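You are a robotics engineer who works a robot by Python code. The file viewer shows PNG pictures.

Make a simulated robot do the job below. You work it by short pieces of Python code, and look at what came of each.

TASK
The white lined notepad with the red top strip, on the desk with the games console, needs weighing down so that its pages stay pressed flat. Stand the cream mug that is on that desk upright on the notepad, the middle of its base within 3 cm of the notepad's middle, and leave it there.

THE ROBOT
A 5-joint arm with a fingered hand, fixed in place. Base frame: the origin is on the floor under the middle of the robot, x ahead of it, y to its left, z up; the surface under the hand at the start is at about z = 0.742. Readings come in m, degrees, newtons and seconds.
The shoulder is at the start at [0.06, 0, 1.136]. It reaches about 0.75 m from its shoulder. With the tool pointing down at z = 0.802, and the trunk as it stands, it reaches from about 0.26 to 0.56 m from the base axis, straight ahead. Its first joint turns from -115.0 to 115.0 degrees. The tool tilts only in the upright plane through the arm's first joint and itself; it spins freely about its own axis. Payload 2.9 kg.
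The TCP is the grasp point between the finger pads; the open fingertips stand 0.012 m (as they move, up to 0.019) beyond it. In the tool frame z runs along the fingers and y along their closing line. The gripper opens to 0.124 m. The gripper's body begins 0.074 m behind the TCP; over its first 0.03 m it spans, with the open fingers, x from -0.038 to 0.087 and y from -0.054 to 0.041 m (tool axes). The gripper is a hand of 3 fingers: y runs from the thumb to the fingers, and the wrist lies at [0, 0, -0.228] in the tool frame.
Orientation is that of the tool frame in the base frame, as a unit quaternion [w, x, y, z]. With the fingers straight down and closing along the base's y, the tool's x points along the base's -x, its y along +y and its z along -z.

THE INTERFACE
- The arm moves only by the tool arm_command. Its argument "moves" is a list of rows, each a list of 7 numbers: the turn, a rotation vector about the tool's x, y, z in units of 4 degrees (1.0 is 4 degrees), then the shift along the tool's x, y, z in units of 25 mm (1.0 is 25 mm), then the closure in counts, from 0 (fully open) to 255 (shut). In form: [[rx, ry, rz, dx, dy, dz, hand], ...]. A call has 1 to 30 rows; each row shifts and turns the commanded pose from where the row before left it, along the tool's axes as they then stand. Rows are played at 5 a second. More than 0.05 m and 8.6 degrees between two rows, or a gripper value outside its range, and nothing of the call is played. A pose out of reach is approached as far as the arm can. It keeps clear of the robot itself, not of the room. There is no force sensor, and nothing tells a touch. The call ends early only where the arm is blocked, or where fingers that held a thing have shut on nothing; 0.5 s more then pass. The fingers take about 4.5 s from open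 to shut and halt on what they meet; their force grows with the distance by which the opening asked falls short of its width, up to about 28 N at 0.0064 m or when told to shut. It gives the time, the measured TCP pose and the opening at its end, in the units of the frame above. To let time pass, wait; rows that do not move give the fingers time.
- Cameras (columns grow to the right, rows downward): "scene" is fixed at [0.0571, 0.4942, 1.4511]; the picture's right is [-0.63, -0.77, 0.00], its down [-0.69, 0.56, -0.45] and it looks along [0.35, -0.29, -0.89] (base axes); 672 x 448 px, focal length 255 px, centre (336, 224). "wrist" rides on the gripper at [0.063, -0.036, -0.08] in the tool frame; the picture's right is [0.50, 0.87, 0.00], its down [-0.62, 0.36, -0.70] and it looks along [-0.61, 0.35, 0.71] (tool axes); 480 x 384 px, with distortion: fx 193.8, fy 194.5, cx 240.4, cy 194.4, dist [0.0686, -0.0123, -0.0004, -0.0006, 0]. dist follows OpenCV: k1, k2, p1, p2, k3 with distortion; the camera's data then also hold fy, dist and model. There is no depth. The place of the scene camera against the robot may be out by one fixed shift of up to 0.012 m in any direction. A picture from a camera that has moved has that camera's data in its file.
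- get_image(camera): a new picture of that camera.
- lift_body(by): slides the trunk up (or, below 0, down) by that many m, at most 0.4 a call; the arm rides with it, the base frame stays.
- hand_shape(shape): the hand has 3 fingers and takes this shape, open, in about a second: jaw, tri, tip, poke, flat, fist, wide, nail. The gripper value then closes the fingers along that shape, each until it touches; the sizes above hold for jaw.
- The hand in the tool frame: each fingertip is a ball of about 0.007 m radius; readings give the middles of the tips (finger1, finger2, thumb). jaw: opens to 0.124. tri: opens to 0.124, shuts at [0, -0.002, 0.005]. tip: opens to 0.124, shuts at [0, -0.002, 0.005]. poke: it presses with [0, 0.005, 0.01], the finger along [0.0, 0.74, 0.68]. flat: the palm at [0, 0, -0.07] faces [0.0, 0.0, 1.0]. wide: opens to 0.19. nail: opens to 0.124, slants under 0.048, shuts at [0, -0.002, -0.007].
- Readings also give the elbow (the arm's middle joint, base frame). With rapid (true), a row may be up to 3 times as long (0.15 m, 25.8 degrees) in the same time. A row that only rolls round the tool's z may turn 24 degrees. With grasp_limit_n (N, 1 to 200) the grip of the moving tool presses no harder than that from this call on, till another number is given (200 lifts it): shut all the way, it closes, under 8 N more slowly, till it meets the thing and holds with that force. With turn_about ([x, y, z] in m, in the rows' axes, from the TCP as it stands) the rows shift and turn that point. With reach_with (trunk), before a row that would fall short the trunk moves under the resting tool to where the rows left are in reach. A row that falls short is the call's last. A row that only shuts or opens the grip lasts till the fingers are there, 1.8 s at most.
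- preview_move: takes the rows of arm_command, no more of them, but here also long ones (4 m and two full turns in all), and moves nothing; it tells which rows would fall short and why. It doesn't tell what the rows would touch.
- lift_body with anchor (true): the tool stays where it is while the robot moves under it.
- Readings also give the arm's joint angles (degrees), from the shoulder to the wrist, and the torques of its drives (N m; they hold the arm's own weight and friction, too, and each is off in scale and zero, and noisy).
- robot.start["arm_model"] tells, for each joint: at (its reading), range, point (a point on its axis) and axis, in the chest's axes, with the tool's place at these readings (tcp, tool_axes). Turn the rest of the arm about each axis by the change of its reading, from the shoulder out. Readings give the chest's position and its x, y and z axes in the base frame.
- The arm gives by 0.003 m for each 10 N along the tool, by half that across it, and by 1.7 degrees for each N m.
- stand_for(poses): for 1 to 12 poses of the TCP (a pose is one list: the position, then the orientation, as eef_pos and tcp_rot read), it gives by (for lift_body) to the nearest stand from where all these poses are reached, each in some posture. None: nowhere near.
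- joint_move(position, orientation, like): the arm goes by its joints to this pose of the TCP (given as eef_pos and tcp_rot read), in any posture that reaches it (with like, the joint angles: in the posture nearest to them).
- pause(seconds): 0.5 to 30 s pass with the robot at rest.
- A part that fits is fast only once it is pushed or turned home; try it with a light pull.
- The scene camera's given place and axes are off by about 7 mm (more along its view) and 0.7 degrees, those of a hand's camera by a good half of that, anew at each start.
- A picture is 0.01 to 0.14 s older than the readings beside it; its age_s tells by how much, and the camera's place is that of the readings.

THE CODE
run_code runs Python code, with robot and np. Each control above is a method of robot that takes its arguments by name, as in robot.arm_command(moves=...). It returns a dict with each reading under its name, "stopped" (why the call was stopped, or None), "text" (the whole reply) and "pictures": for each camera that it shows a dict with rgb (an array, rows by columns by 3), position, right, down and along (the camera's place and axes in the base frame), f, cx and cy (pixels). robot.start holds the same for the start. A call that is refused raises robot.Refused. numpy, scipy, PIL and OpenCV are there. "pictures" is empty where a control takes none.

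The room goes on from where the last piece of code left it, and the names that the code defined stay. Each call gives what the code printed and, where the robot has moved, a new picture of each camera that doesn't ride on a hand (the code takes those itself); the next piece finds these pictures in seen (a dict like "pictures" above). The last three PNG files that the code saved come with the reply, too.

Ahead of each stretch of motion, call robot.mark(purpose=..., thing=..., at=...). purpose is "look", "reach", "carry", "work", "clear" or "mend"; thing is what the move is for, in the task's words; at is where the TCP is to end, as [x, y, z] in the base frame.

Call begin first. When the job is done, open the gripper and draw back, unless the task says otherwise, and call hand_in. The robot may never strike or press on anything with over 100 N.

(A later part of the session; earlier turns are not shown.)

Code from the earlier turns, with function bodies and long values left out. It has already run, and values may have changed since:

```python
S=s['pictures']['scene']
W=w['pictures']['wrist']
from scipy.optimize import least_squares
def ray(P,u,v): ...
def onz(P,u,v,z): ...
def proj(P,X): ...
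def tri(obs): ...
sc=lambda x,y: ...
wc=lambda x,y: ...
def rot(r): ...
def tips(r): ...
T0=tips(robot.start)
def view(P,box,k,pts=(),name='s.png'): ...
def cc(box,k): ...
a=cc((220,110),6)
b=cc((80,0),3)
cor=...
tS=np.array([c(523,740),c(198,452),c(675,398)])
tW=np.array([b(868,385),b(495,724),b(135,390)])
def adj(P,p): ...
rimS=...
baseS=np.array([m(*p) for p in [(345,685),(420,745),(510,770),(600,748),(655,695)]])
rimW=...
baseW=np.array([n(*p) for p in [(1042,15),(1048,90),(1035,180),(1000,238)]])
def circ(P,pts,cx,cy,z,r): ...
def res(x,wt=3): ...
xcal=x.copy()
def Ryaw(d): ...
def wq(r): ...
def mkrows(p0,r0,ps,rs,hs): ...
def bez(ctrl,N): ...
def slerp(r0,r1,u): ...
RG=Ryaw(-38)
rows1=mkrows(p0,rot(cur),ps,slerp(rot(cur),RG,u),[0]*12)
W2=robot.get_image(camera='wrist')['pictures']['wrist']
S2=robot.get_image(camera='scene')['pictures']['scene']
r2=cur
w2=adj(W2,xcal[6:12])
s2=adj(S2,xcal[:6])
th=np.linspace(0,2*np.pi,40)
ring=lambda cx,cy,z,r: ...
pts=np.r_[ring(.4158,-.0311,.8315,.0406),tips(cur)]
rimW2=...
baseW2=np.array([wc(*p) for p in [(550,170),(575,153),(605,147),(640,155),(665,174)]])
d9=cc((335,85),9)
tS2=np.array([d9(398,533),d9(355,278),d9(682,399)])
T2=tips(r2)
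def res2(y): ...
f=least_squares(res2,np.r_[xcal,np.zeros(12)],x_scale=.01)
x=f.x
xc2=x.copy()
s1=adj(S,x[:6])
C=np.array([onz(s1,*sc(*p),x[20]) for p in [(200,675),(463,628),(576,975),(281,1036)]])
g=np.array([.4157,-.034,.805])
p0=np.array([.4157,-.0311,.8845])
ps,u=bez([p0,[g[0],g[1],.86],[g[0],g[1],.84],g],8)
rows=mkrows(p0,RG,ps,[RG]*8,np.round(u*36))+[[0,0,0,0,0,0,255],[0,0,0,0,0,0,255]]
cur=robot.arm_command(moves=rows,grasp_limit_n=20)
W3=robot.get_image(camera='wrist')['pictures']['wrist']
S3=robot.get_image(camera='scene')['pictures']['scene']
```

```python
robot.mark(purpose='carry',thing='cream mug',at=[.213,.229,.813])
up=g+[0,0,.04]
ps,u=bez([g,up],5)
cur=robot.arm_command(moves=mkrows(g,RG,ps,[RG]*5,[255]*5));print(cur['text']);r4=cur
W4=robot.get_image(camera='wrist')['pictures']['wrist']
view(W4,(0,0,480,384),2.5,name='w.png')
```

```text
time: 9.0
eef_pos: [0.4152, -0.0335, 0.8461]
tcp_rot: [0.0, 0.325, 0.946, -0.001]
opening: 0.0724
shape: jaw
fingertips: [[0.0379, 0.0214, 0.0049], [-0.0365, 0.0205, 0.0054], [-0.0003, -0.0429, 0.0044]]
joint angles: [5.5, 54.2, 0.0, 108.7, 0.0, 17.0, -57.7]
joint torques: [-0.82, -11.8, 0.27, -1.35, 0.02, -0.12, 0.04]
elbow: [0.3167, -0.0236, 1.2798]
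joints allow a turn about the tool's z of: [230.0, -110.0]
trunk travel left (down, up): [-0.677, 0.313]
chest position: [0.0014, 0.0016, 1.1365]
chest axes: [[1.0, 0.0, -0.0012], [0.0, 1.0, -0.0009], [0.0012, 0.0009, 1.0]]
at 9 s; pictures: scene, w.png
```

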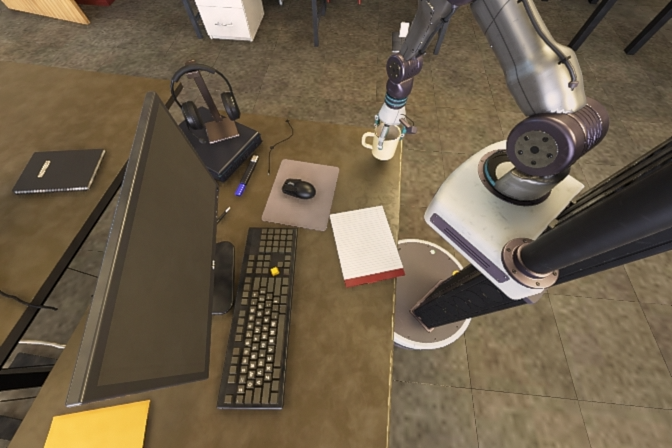

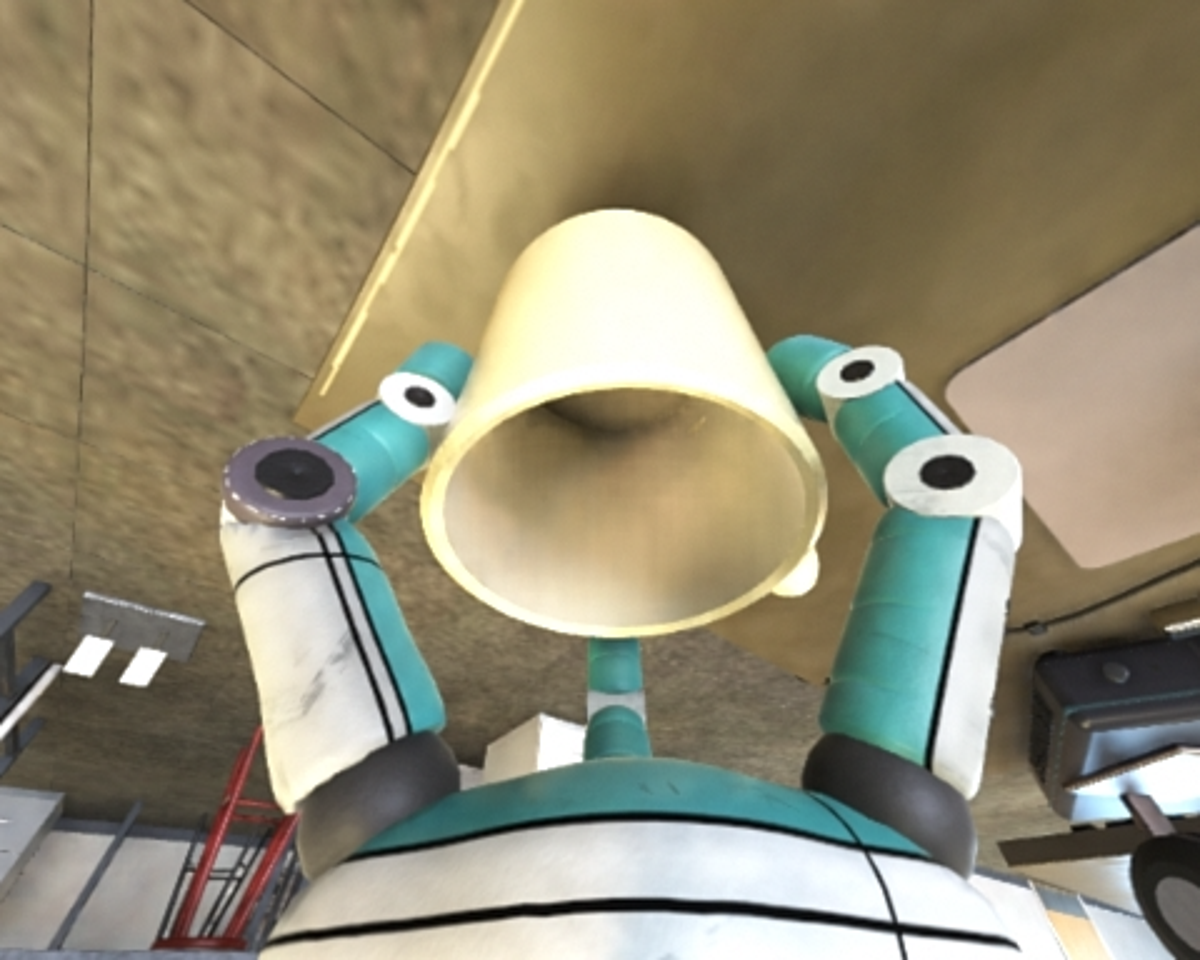

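```python
over=np.array([.213,.229,.838])
robot.mark(purpose='carry',thing='cream mug',at=[.213,.229,.813])
ps,u=bez([up,[.40,.02,.875],[.24,.21,.89],over],16)
rows=mkrows(up,RG,ps,[RG]*16,[255]*16)
pv=robot.preview_move(moves=rows)['text'];print(pv)
assert 'every row is in reach' in pv
cur=robot.arm_command(moves=rows);print(cur['text']);r5=cur
W5=robot.get_image(camera='wrist')['pictures']['wrist'];S5=robot.get_image(camera='scene')['pictures']['scene']
view(W5,(0,0,480,384),2.5,proj(adj(W5,xc2[6:12]),C),name='w.png');view(S5,(320,170,440,300),8,name='s.png')
view(S,(330,250,420,300),12,name='s2.png')
```

```text
every row is in reach
fingertips at the last pose, as now bent (base frame): [[0.196, 0.271, 0.834], [0.254, 0.224, 0.834], [0.186, 0.196, 0.834]]
time: 12.7
eef_pos: [0.2112, 0.2296, 0.8383]
tcp_rot: [0.001, 0.325, 0.946, -0.001]
opening: 0.0723
shape: jaw
fingertips: [[0.0379, 0.0214, 0.0049], [-0.0365, 0.0205, 0.0054], [-0.0003, -0.0429, 0.0044]]
joint angles: [-56.5, 51.0, 0.0, 131.4, 0.0, -2.5, 4.2]
joint torques: [-0.41, -10.11, 0.18, -0.38, 0.03, -0.09, -0.02]
elbow: [0.1969, 0.2076, 1.2978]
joints allow a turn about the tool's z of: [160.0, -30.0]
trunk travel left (down, up): [-0.677, 0.313]
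chest position: [0.001, 0.0019, 1.1364]
chest axes: [[1.0, 0.0, -0.0001], [0.0, 1.0, -0.0026], [0.0001, 0.0026, 1.0]]
at 13 s; pictures: scene, w.png, s.png, s2.png
```

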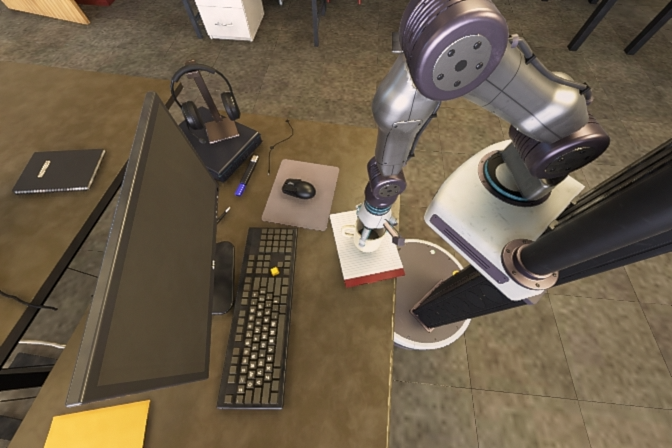

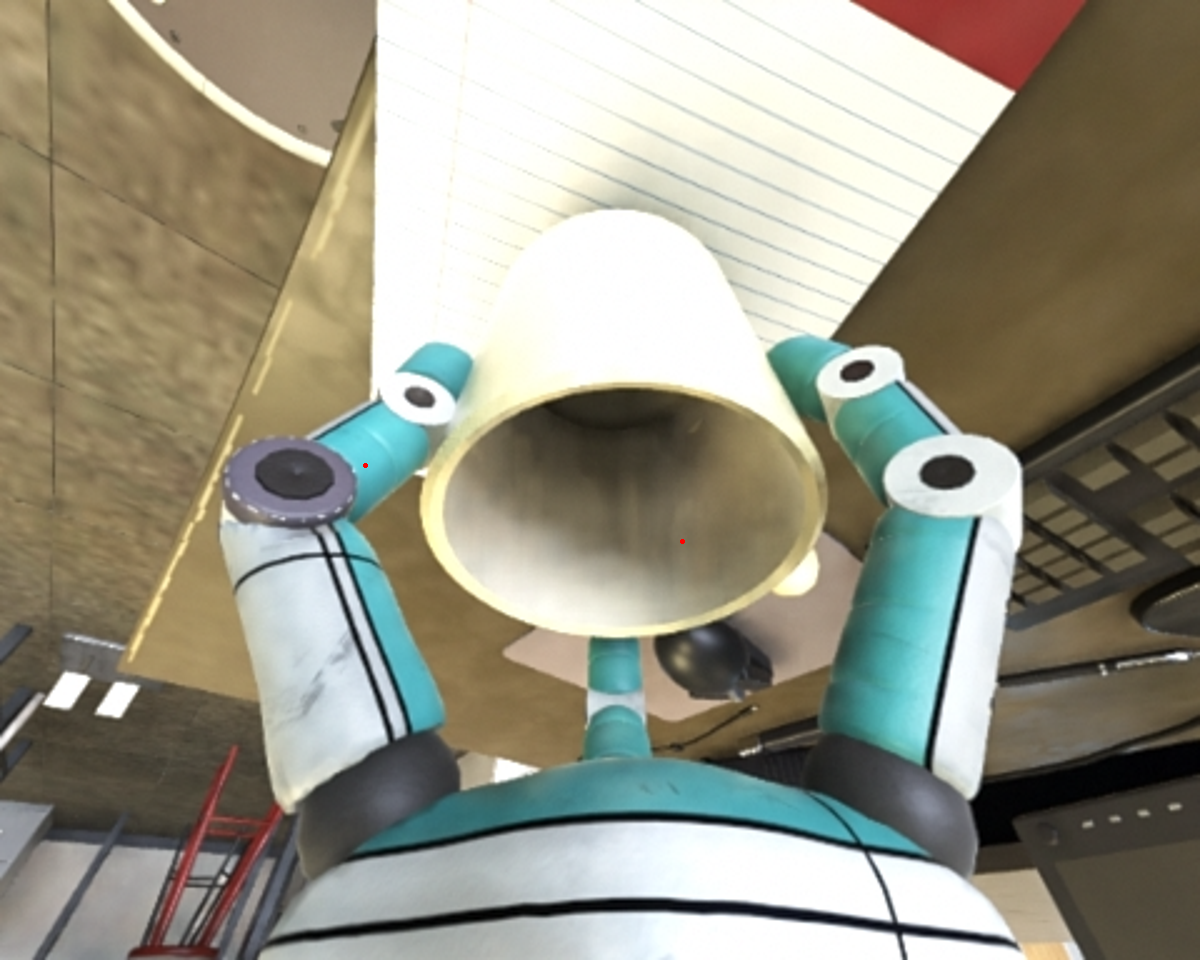

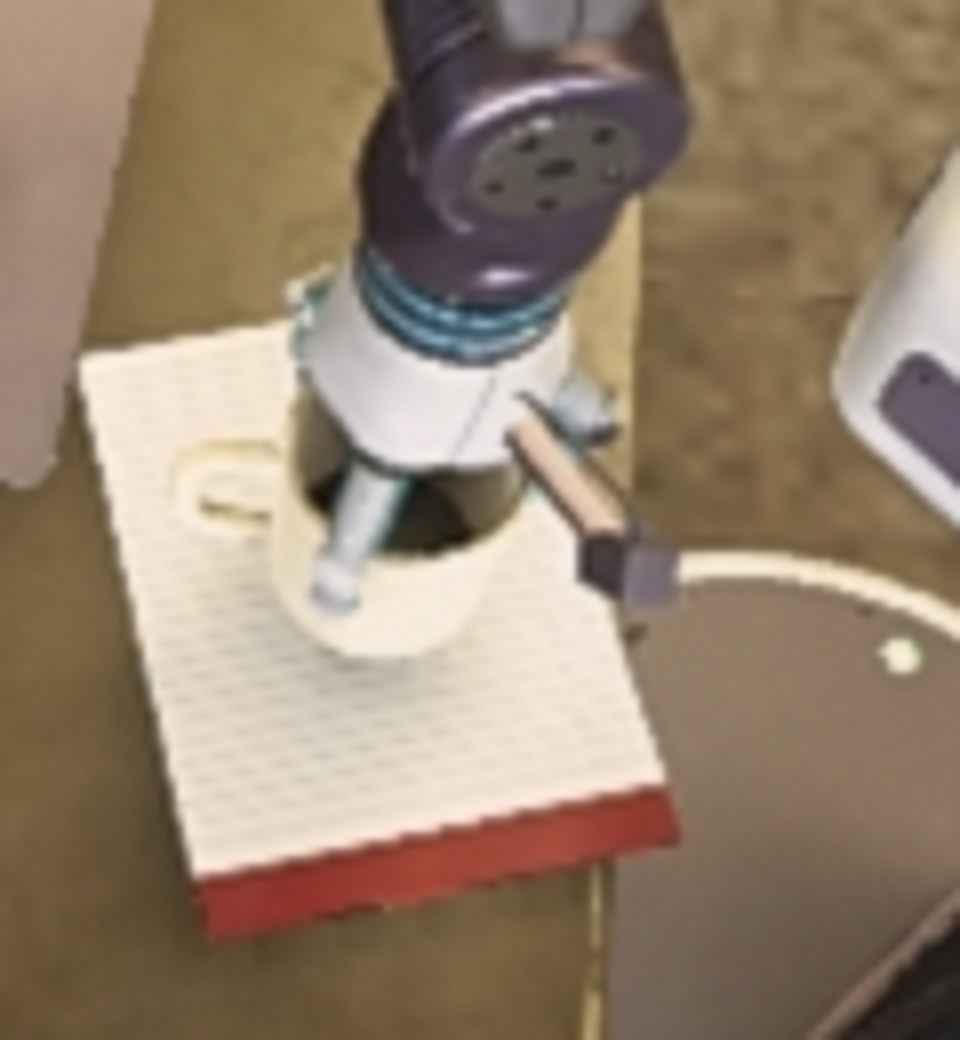

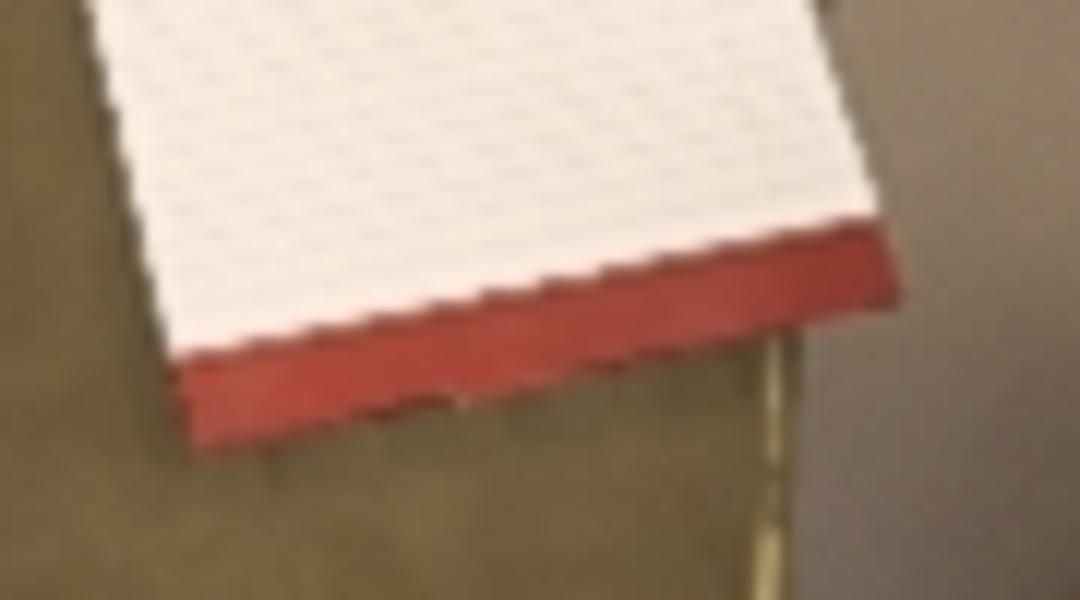

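```python
def fixedcam(P,r_,pcmd):
    Q=dict(P);M=RG.as_matrix()
    Q['position']=np.array(pcmd)+M@np.array([.063,-.0363,-.08])
    Q['right']=M@np.array([.5,.866,0]);al=np.array([-.6085,.3513,.7116]);Q['along']=M@al/np.linalg.norm(al);Q['down']=np.cross(Q['along'],Q['right']);return Q
def dl(p,A,B): t=(B-A)[:2];t=t/np.linalg.norm(t);e=(p-A)[:2];return t[0]*e[1]-t[1]*e[0]
for xx in (xcal,xc2):
    s1=adj(S,xx[:6]);w5=adj(W5,xx[6:12]);w0=adj(W,xx[6:12])
    print('red corner',tri([(s1,*cc((330,250),12)(168,360)),(w5,*wc(1016,92))]))
    print('mousepad',tri([(s1,*a(712,347)),(w0,*b(341,316)),(w5,*wc(503,653))]))
    for z in (.742,.746,.75,.754,.758):
        Cz=[onz(s1,*sc(*p),z) for p in [(200,675),(463,628),(576,975),(281,1036)]]
        L=[onz(w5,*wc(*p),z) for p in [(377,5),(372,395)]];Rr=[onz(w5,*wc(*p),z) for p in [(1016,92),(833,333)]]
        print(z,'scene w %.4f'%abs(dl((Cz[0]+Cz[3])/2,Cz[1],Cz[2])),'wrist w %.4f %.4f'%(abs(dl(Rr[0],*L)),abs(dl(Rr[1],*L))),'tcp from edges %.4f %.4f'%(dl(over,*L),dl(over,*Rr)),
        'edge vs first wrist pic %.4f %.4f'%(dl(onz(w0,*wc(772,199),z),*Rr),dl(onz(w0,*wc(1080,2),z),*Rr)))
```

```text
red corner (array([0.1714, 0.347 , 0.7429]), [np.float64(0.0014694186003328333), np.float64(0.0014694186003328012)])
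mousepad (array([0.4807, 0.1084, 0.7428]), [np.float64(0.0017562052720322115), np.float64(0.0016606471724345216), np.float64(0.0017892367888984342)])
0.742 scene w 0.1704 wrist w 0.1720 0.1719 tcp from edges 0.0871 -0.0848 edge vs first wrist pic 0.0022 0.0031
0.746 scene w 0.1695 wrist w 0.1682 0.1682 tcp from edges 0.0860 -0.0822 edge vs first wrist pic 0.0033 0.0042
0.75 scene w 0.1685 wrist w 0.1645 0.1644 tcp from edges 0.0848 -0.0796 edge vs first wrist pic 0.0043 0.0052
0.754 scene w 0.1675 wrist w 0.1607 0.1606 tcp from edges 0.0836 -0.0770 edge vs first wrist pic 0.0054 0.0063
0.758 scene w 0.1666 wrist w 0.1570 0.1569 tcp from edges 0.0824 -0.0744 edge vs first wrist pic 0.0064 0.0073
red corner (array([0.1712, 0.349 , 0.7424]), [np.float64(0.0001661678864132718), np.float64(0.000166167886413324)])
mousepad (array([0.4792, 0.109 , 0.7427]), [np.float64(0.0015502363924511135), np.float64(0.001610560911542519), np.float64(0.001622199735064196)])
0.742 scene w 0.1711 wrist w 0.1723 0.1720 tcp from edges 0.0857 -0.0862 edge vs first wrist pic 0.0022 0.0029
0.746 scene w 0.1701 wrist w 0.1685 0.1682 tcp from edges 0.0845 -0.0836 edge vs first wrist pic 0.0033 0.0040
0.75 scene w 0.1692 wrist w 0.1648 0.1645 tcp from edges 0.0833 -0.0811 edge vs first wrist pic 0.0043 0.0050
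0.754 scene w 0.1682 wrist w 0.1610 0.1607 tcp from edges 0.0822 -0.0785 edge vs first wrist pic 0.0054 0.0061
0.758 scene w 0.1672 wrist w 0.1573 0.1570 tcp from edges 0.0810 -0.0759 edge vs first wrist pic 0.0064 0.0071
at 13 s; pictures: none, as the robot has not moved
```

```python
pl=np.array([.2135,.229,.8105])
robot.mark(purpose='carry',thing='cream mug',at=pl.tolist())
fr=np.array([.12,.35,.58,.76,.88,.96,1.])
ps=over+fr[:,None]*(pl-over)
cur=robot.arm_command(moves=mkrows(over,RG,ps,[RG]*7,[255]*7));print(cur['text']);r6=cur
W6=robot.get_image(camera='wrist')['pictures']['wrist'];S6=robot.get_image(camera='scene')['pictures']['scene']
view(W6,(0,0,480,384),2.5,name='w.png');view(S6,(320,170,440,300),8,name='s.png')
```

```text
time: 14.6
eef_pos: [0.2123, 0.2305, 0.8117]
tcp_rot: [0.001, 0.325, 0.946, -0.001]
opening: 0.0723
shape: jaw
fingertips: [[0.0379, 0.0214, 0.0049], [-0.0365, 0.0205, 0.0054], [-0.0003, -0.0429, 0.0044]]
joint angles: [-56.5, 56.8, 0.0, 128.9, 0.0, -5.8, 4.2]
joint torques: [-0.85, -9.7, 0.41, -0.37, 0.05, -0.1, 0.02]
elbow: [0.2077, 0.2215, 1.2693]
joints allow a turn about the tool's z of: [160.0, -170.0]
trunk travel left (down, up): [-0.677, 0.313]
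chest position: [0.001, 0.0017, 1.1365]
chest axes: [[1.0, 0.0, -0.0001], [0.0, 1.0, -0.0024], [0.0001, 0.0024, 1.0]]
at 15 s; pictures: scene, w.png, s.png
```

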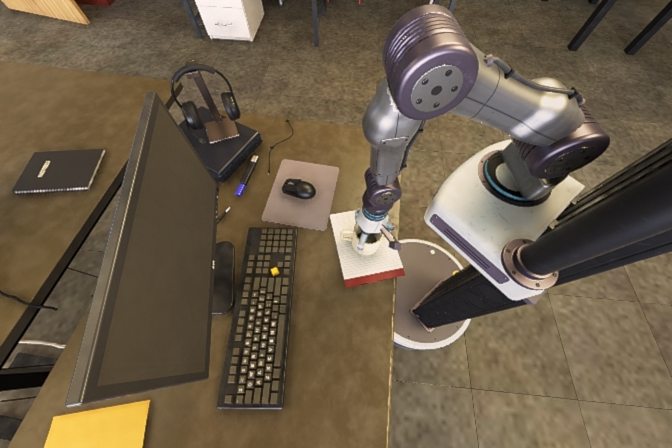

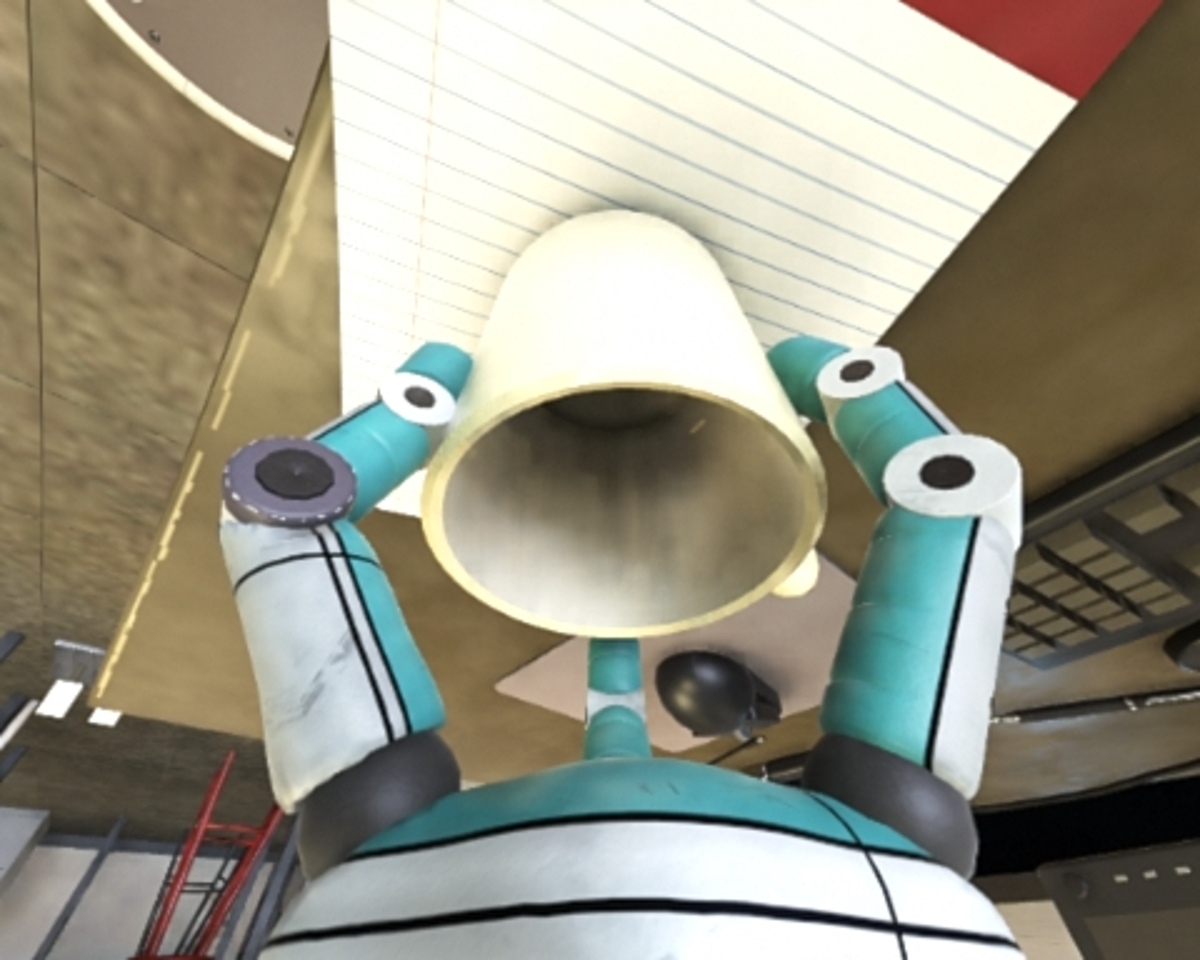

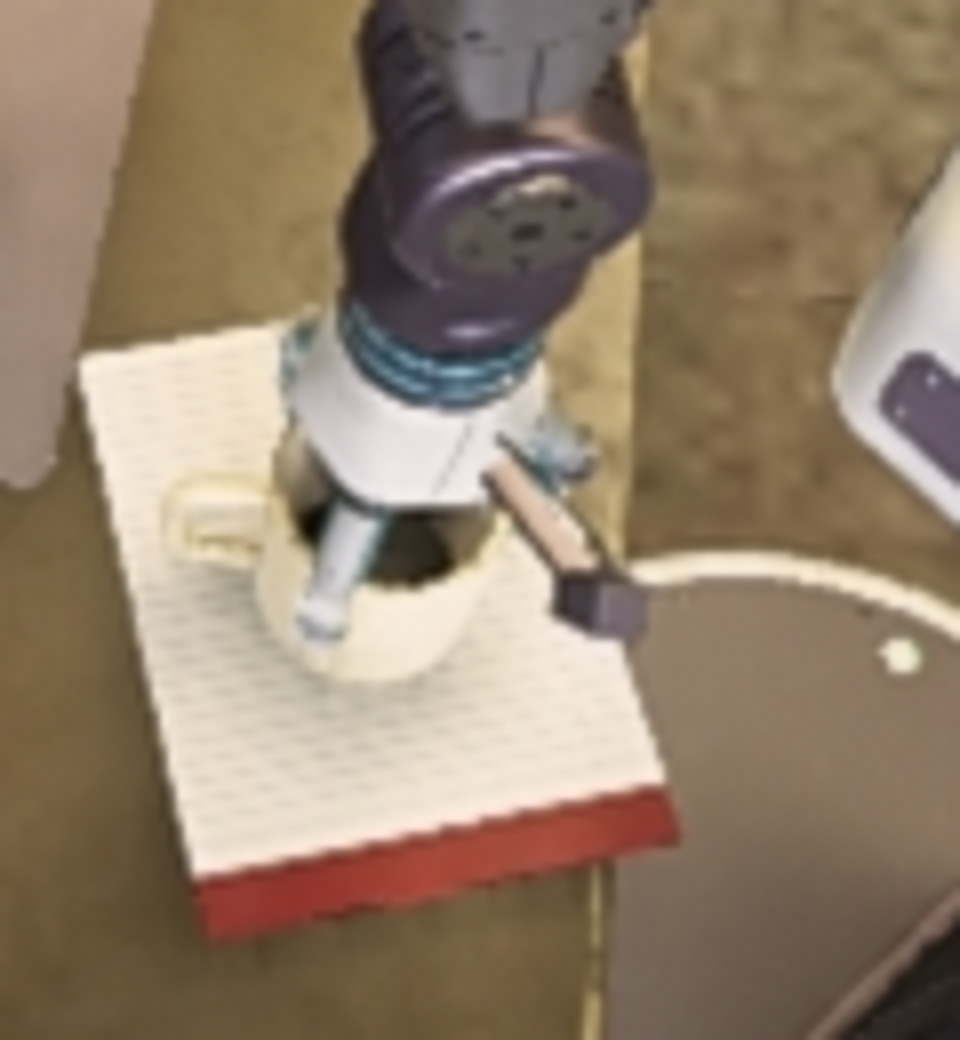

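```python
end=pl+[0,0,.15]
robot.mark(purpose='clear',thing='cream mug',at=end.tolist())
ps,u=bez([pl,end],9)
rows=[[0,0,0,0,0,0,0],[0,0,0,0,0,0,0]]+mkrows(pl,RG,ps,[RG]*9,[0]*9)
cur=robot.arm_command(moves=rows);print(cur['text']);r7=cur
W7=robot.get_image(camera='wrist')['pictures']['wrist'];S7=robot.get_image(camera='scene')['pictures']['scene']
view(W7,(0,0,480,384),2.5,name='w.png');view(S7,(320,170,440,300),8,name='s.png')
```

```text
time: 18.8
eef_pos: [0.2112, 0.2299, 0.9603]
tcp_rot: [0.001, 0.325, 0.946, -0.001]
opening: 0.1233
shape: jaw
fingertips: [[0.0601, 0.0348, 0.0052], [-0.0602, 0.0341, 0.0045], [-0.0002, -0.0692, 0.0043]]
joint angles: [-56.3, 25.7, 0.0, 131.8, 0.0, 22.4, 4.1]
joint torques: [-0.35, -6.99, 0.23, -1.52, 0.01, -0.09, -0.01]
elbow: [0.1457, 0.13, 1.3868]
joints allow a turn about the tool's z of: [160.0, -100.0]
trunk travel left (down, up): [-0.677, 0.313]
chest position: [0.0006, 0.0014, 1.1365]
chest axes: [[1.0, 0.0, 0.0002], [0.0, 1.0, -0.0021], [-0.0002, 0.0021, 1.0]]
at 19 s; pictures: scene, w.png, s.png
```

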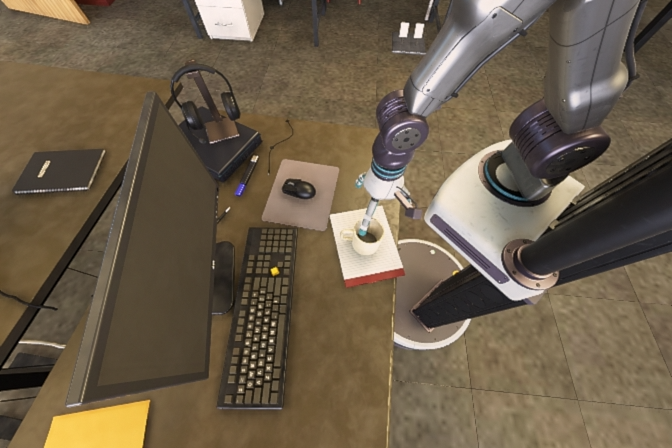

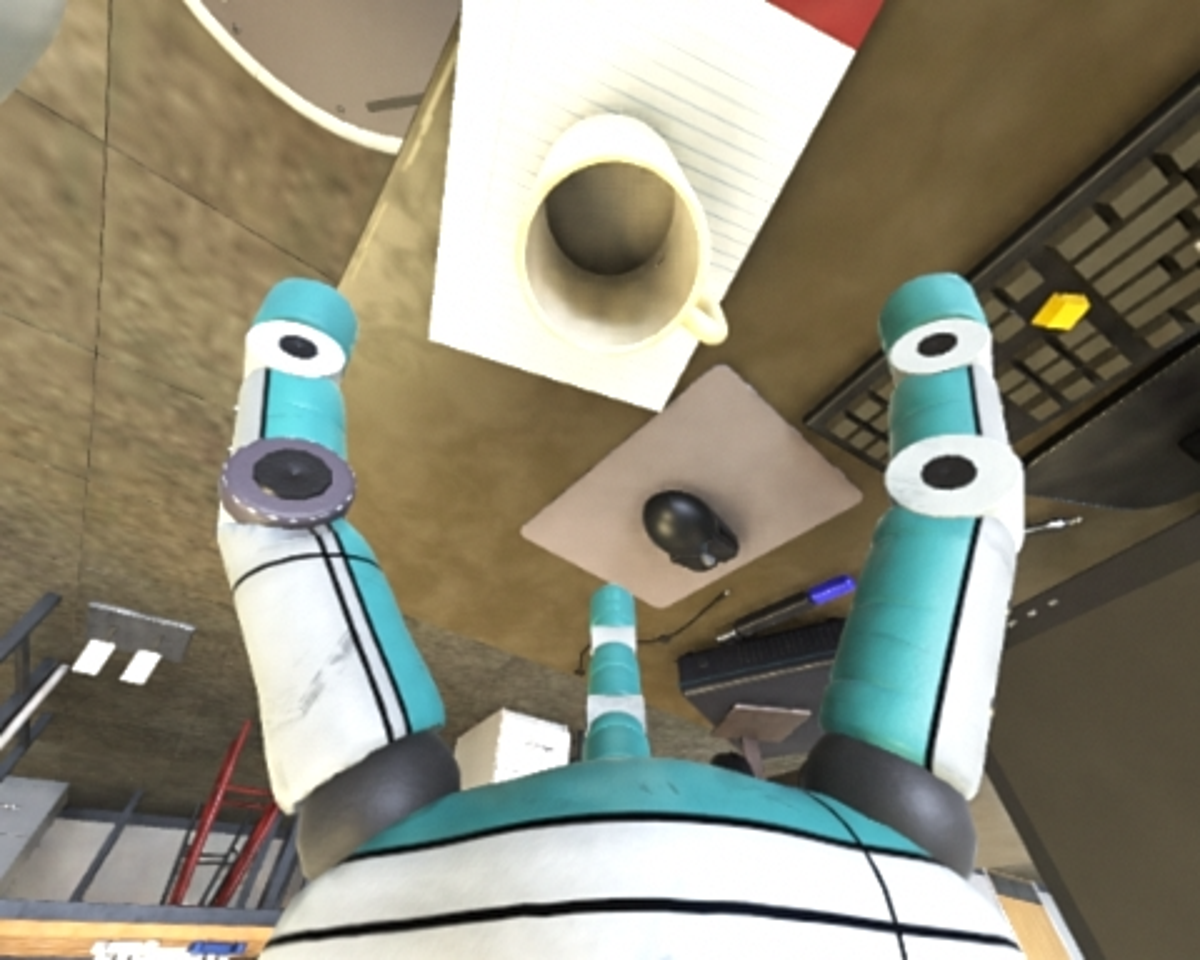

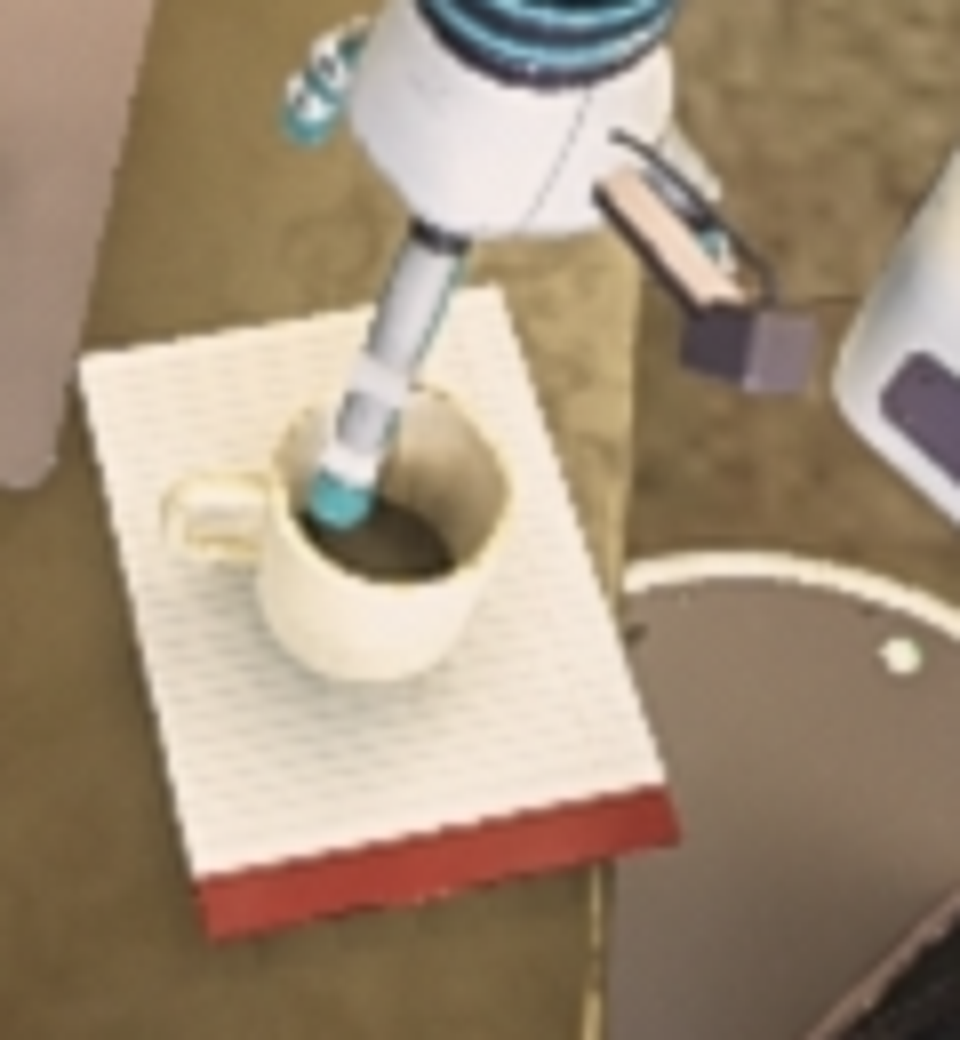

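```python
s7=adj(S7,xc2[:6]);w7=adj(W7,xc2[6:12]);e8=cc((320,170),8);zp=.746
Cf=np.array([onz(s7,*e8(*p),zp) for p in [(80,357),(499,285),(682,842),(209,942)]]);mid=Cf.mean(0)
bs=np.array([e8(*p) for p in [(262,605),(290,650),(330,675),(370,682),(415,672),(455,640)]])
fs=least_squares(lambda q:circ(s7,bs,q[0],q[1],zp+.003,.039),[.213,.229]).x
rw=np.array([wc(*p) for p in [(517,255),(540,185),(610,152),(680,185),(709,255),(680,325),(615,352),(545,322)]])
fw=least_squares(lambda q:circ(w7,rw,q[0],q[1],zp+.089,.041),[.213,.229]).x
print(mid,fs,fw,np.linalg.norm(fs-mid[:2]),np.linalg.norm(fw-mid[:2]))
print(Cf[:2],[onz(w7,*wc(*p),zp) for p in [(661,411),(429,338)]])
```

```text
[0.213  0.2293 0.746 ] [0.2139 0.2291] [0.2134 0.2298] 0.0009564065214334106 0.0006322458393675629
[[0.3553 0.2492 0.746 ]
 [0.2743 0.0997 0.746 ]] [array([0.3529, 0.2501, 0.746 ]), array([0.2733, 0.1006, 0.746 ])]
at 19 s; pictures: none, as the robot has not moved
```

Request:
hand_in()

```text
Handed in.
```

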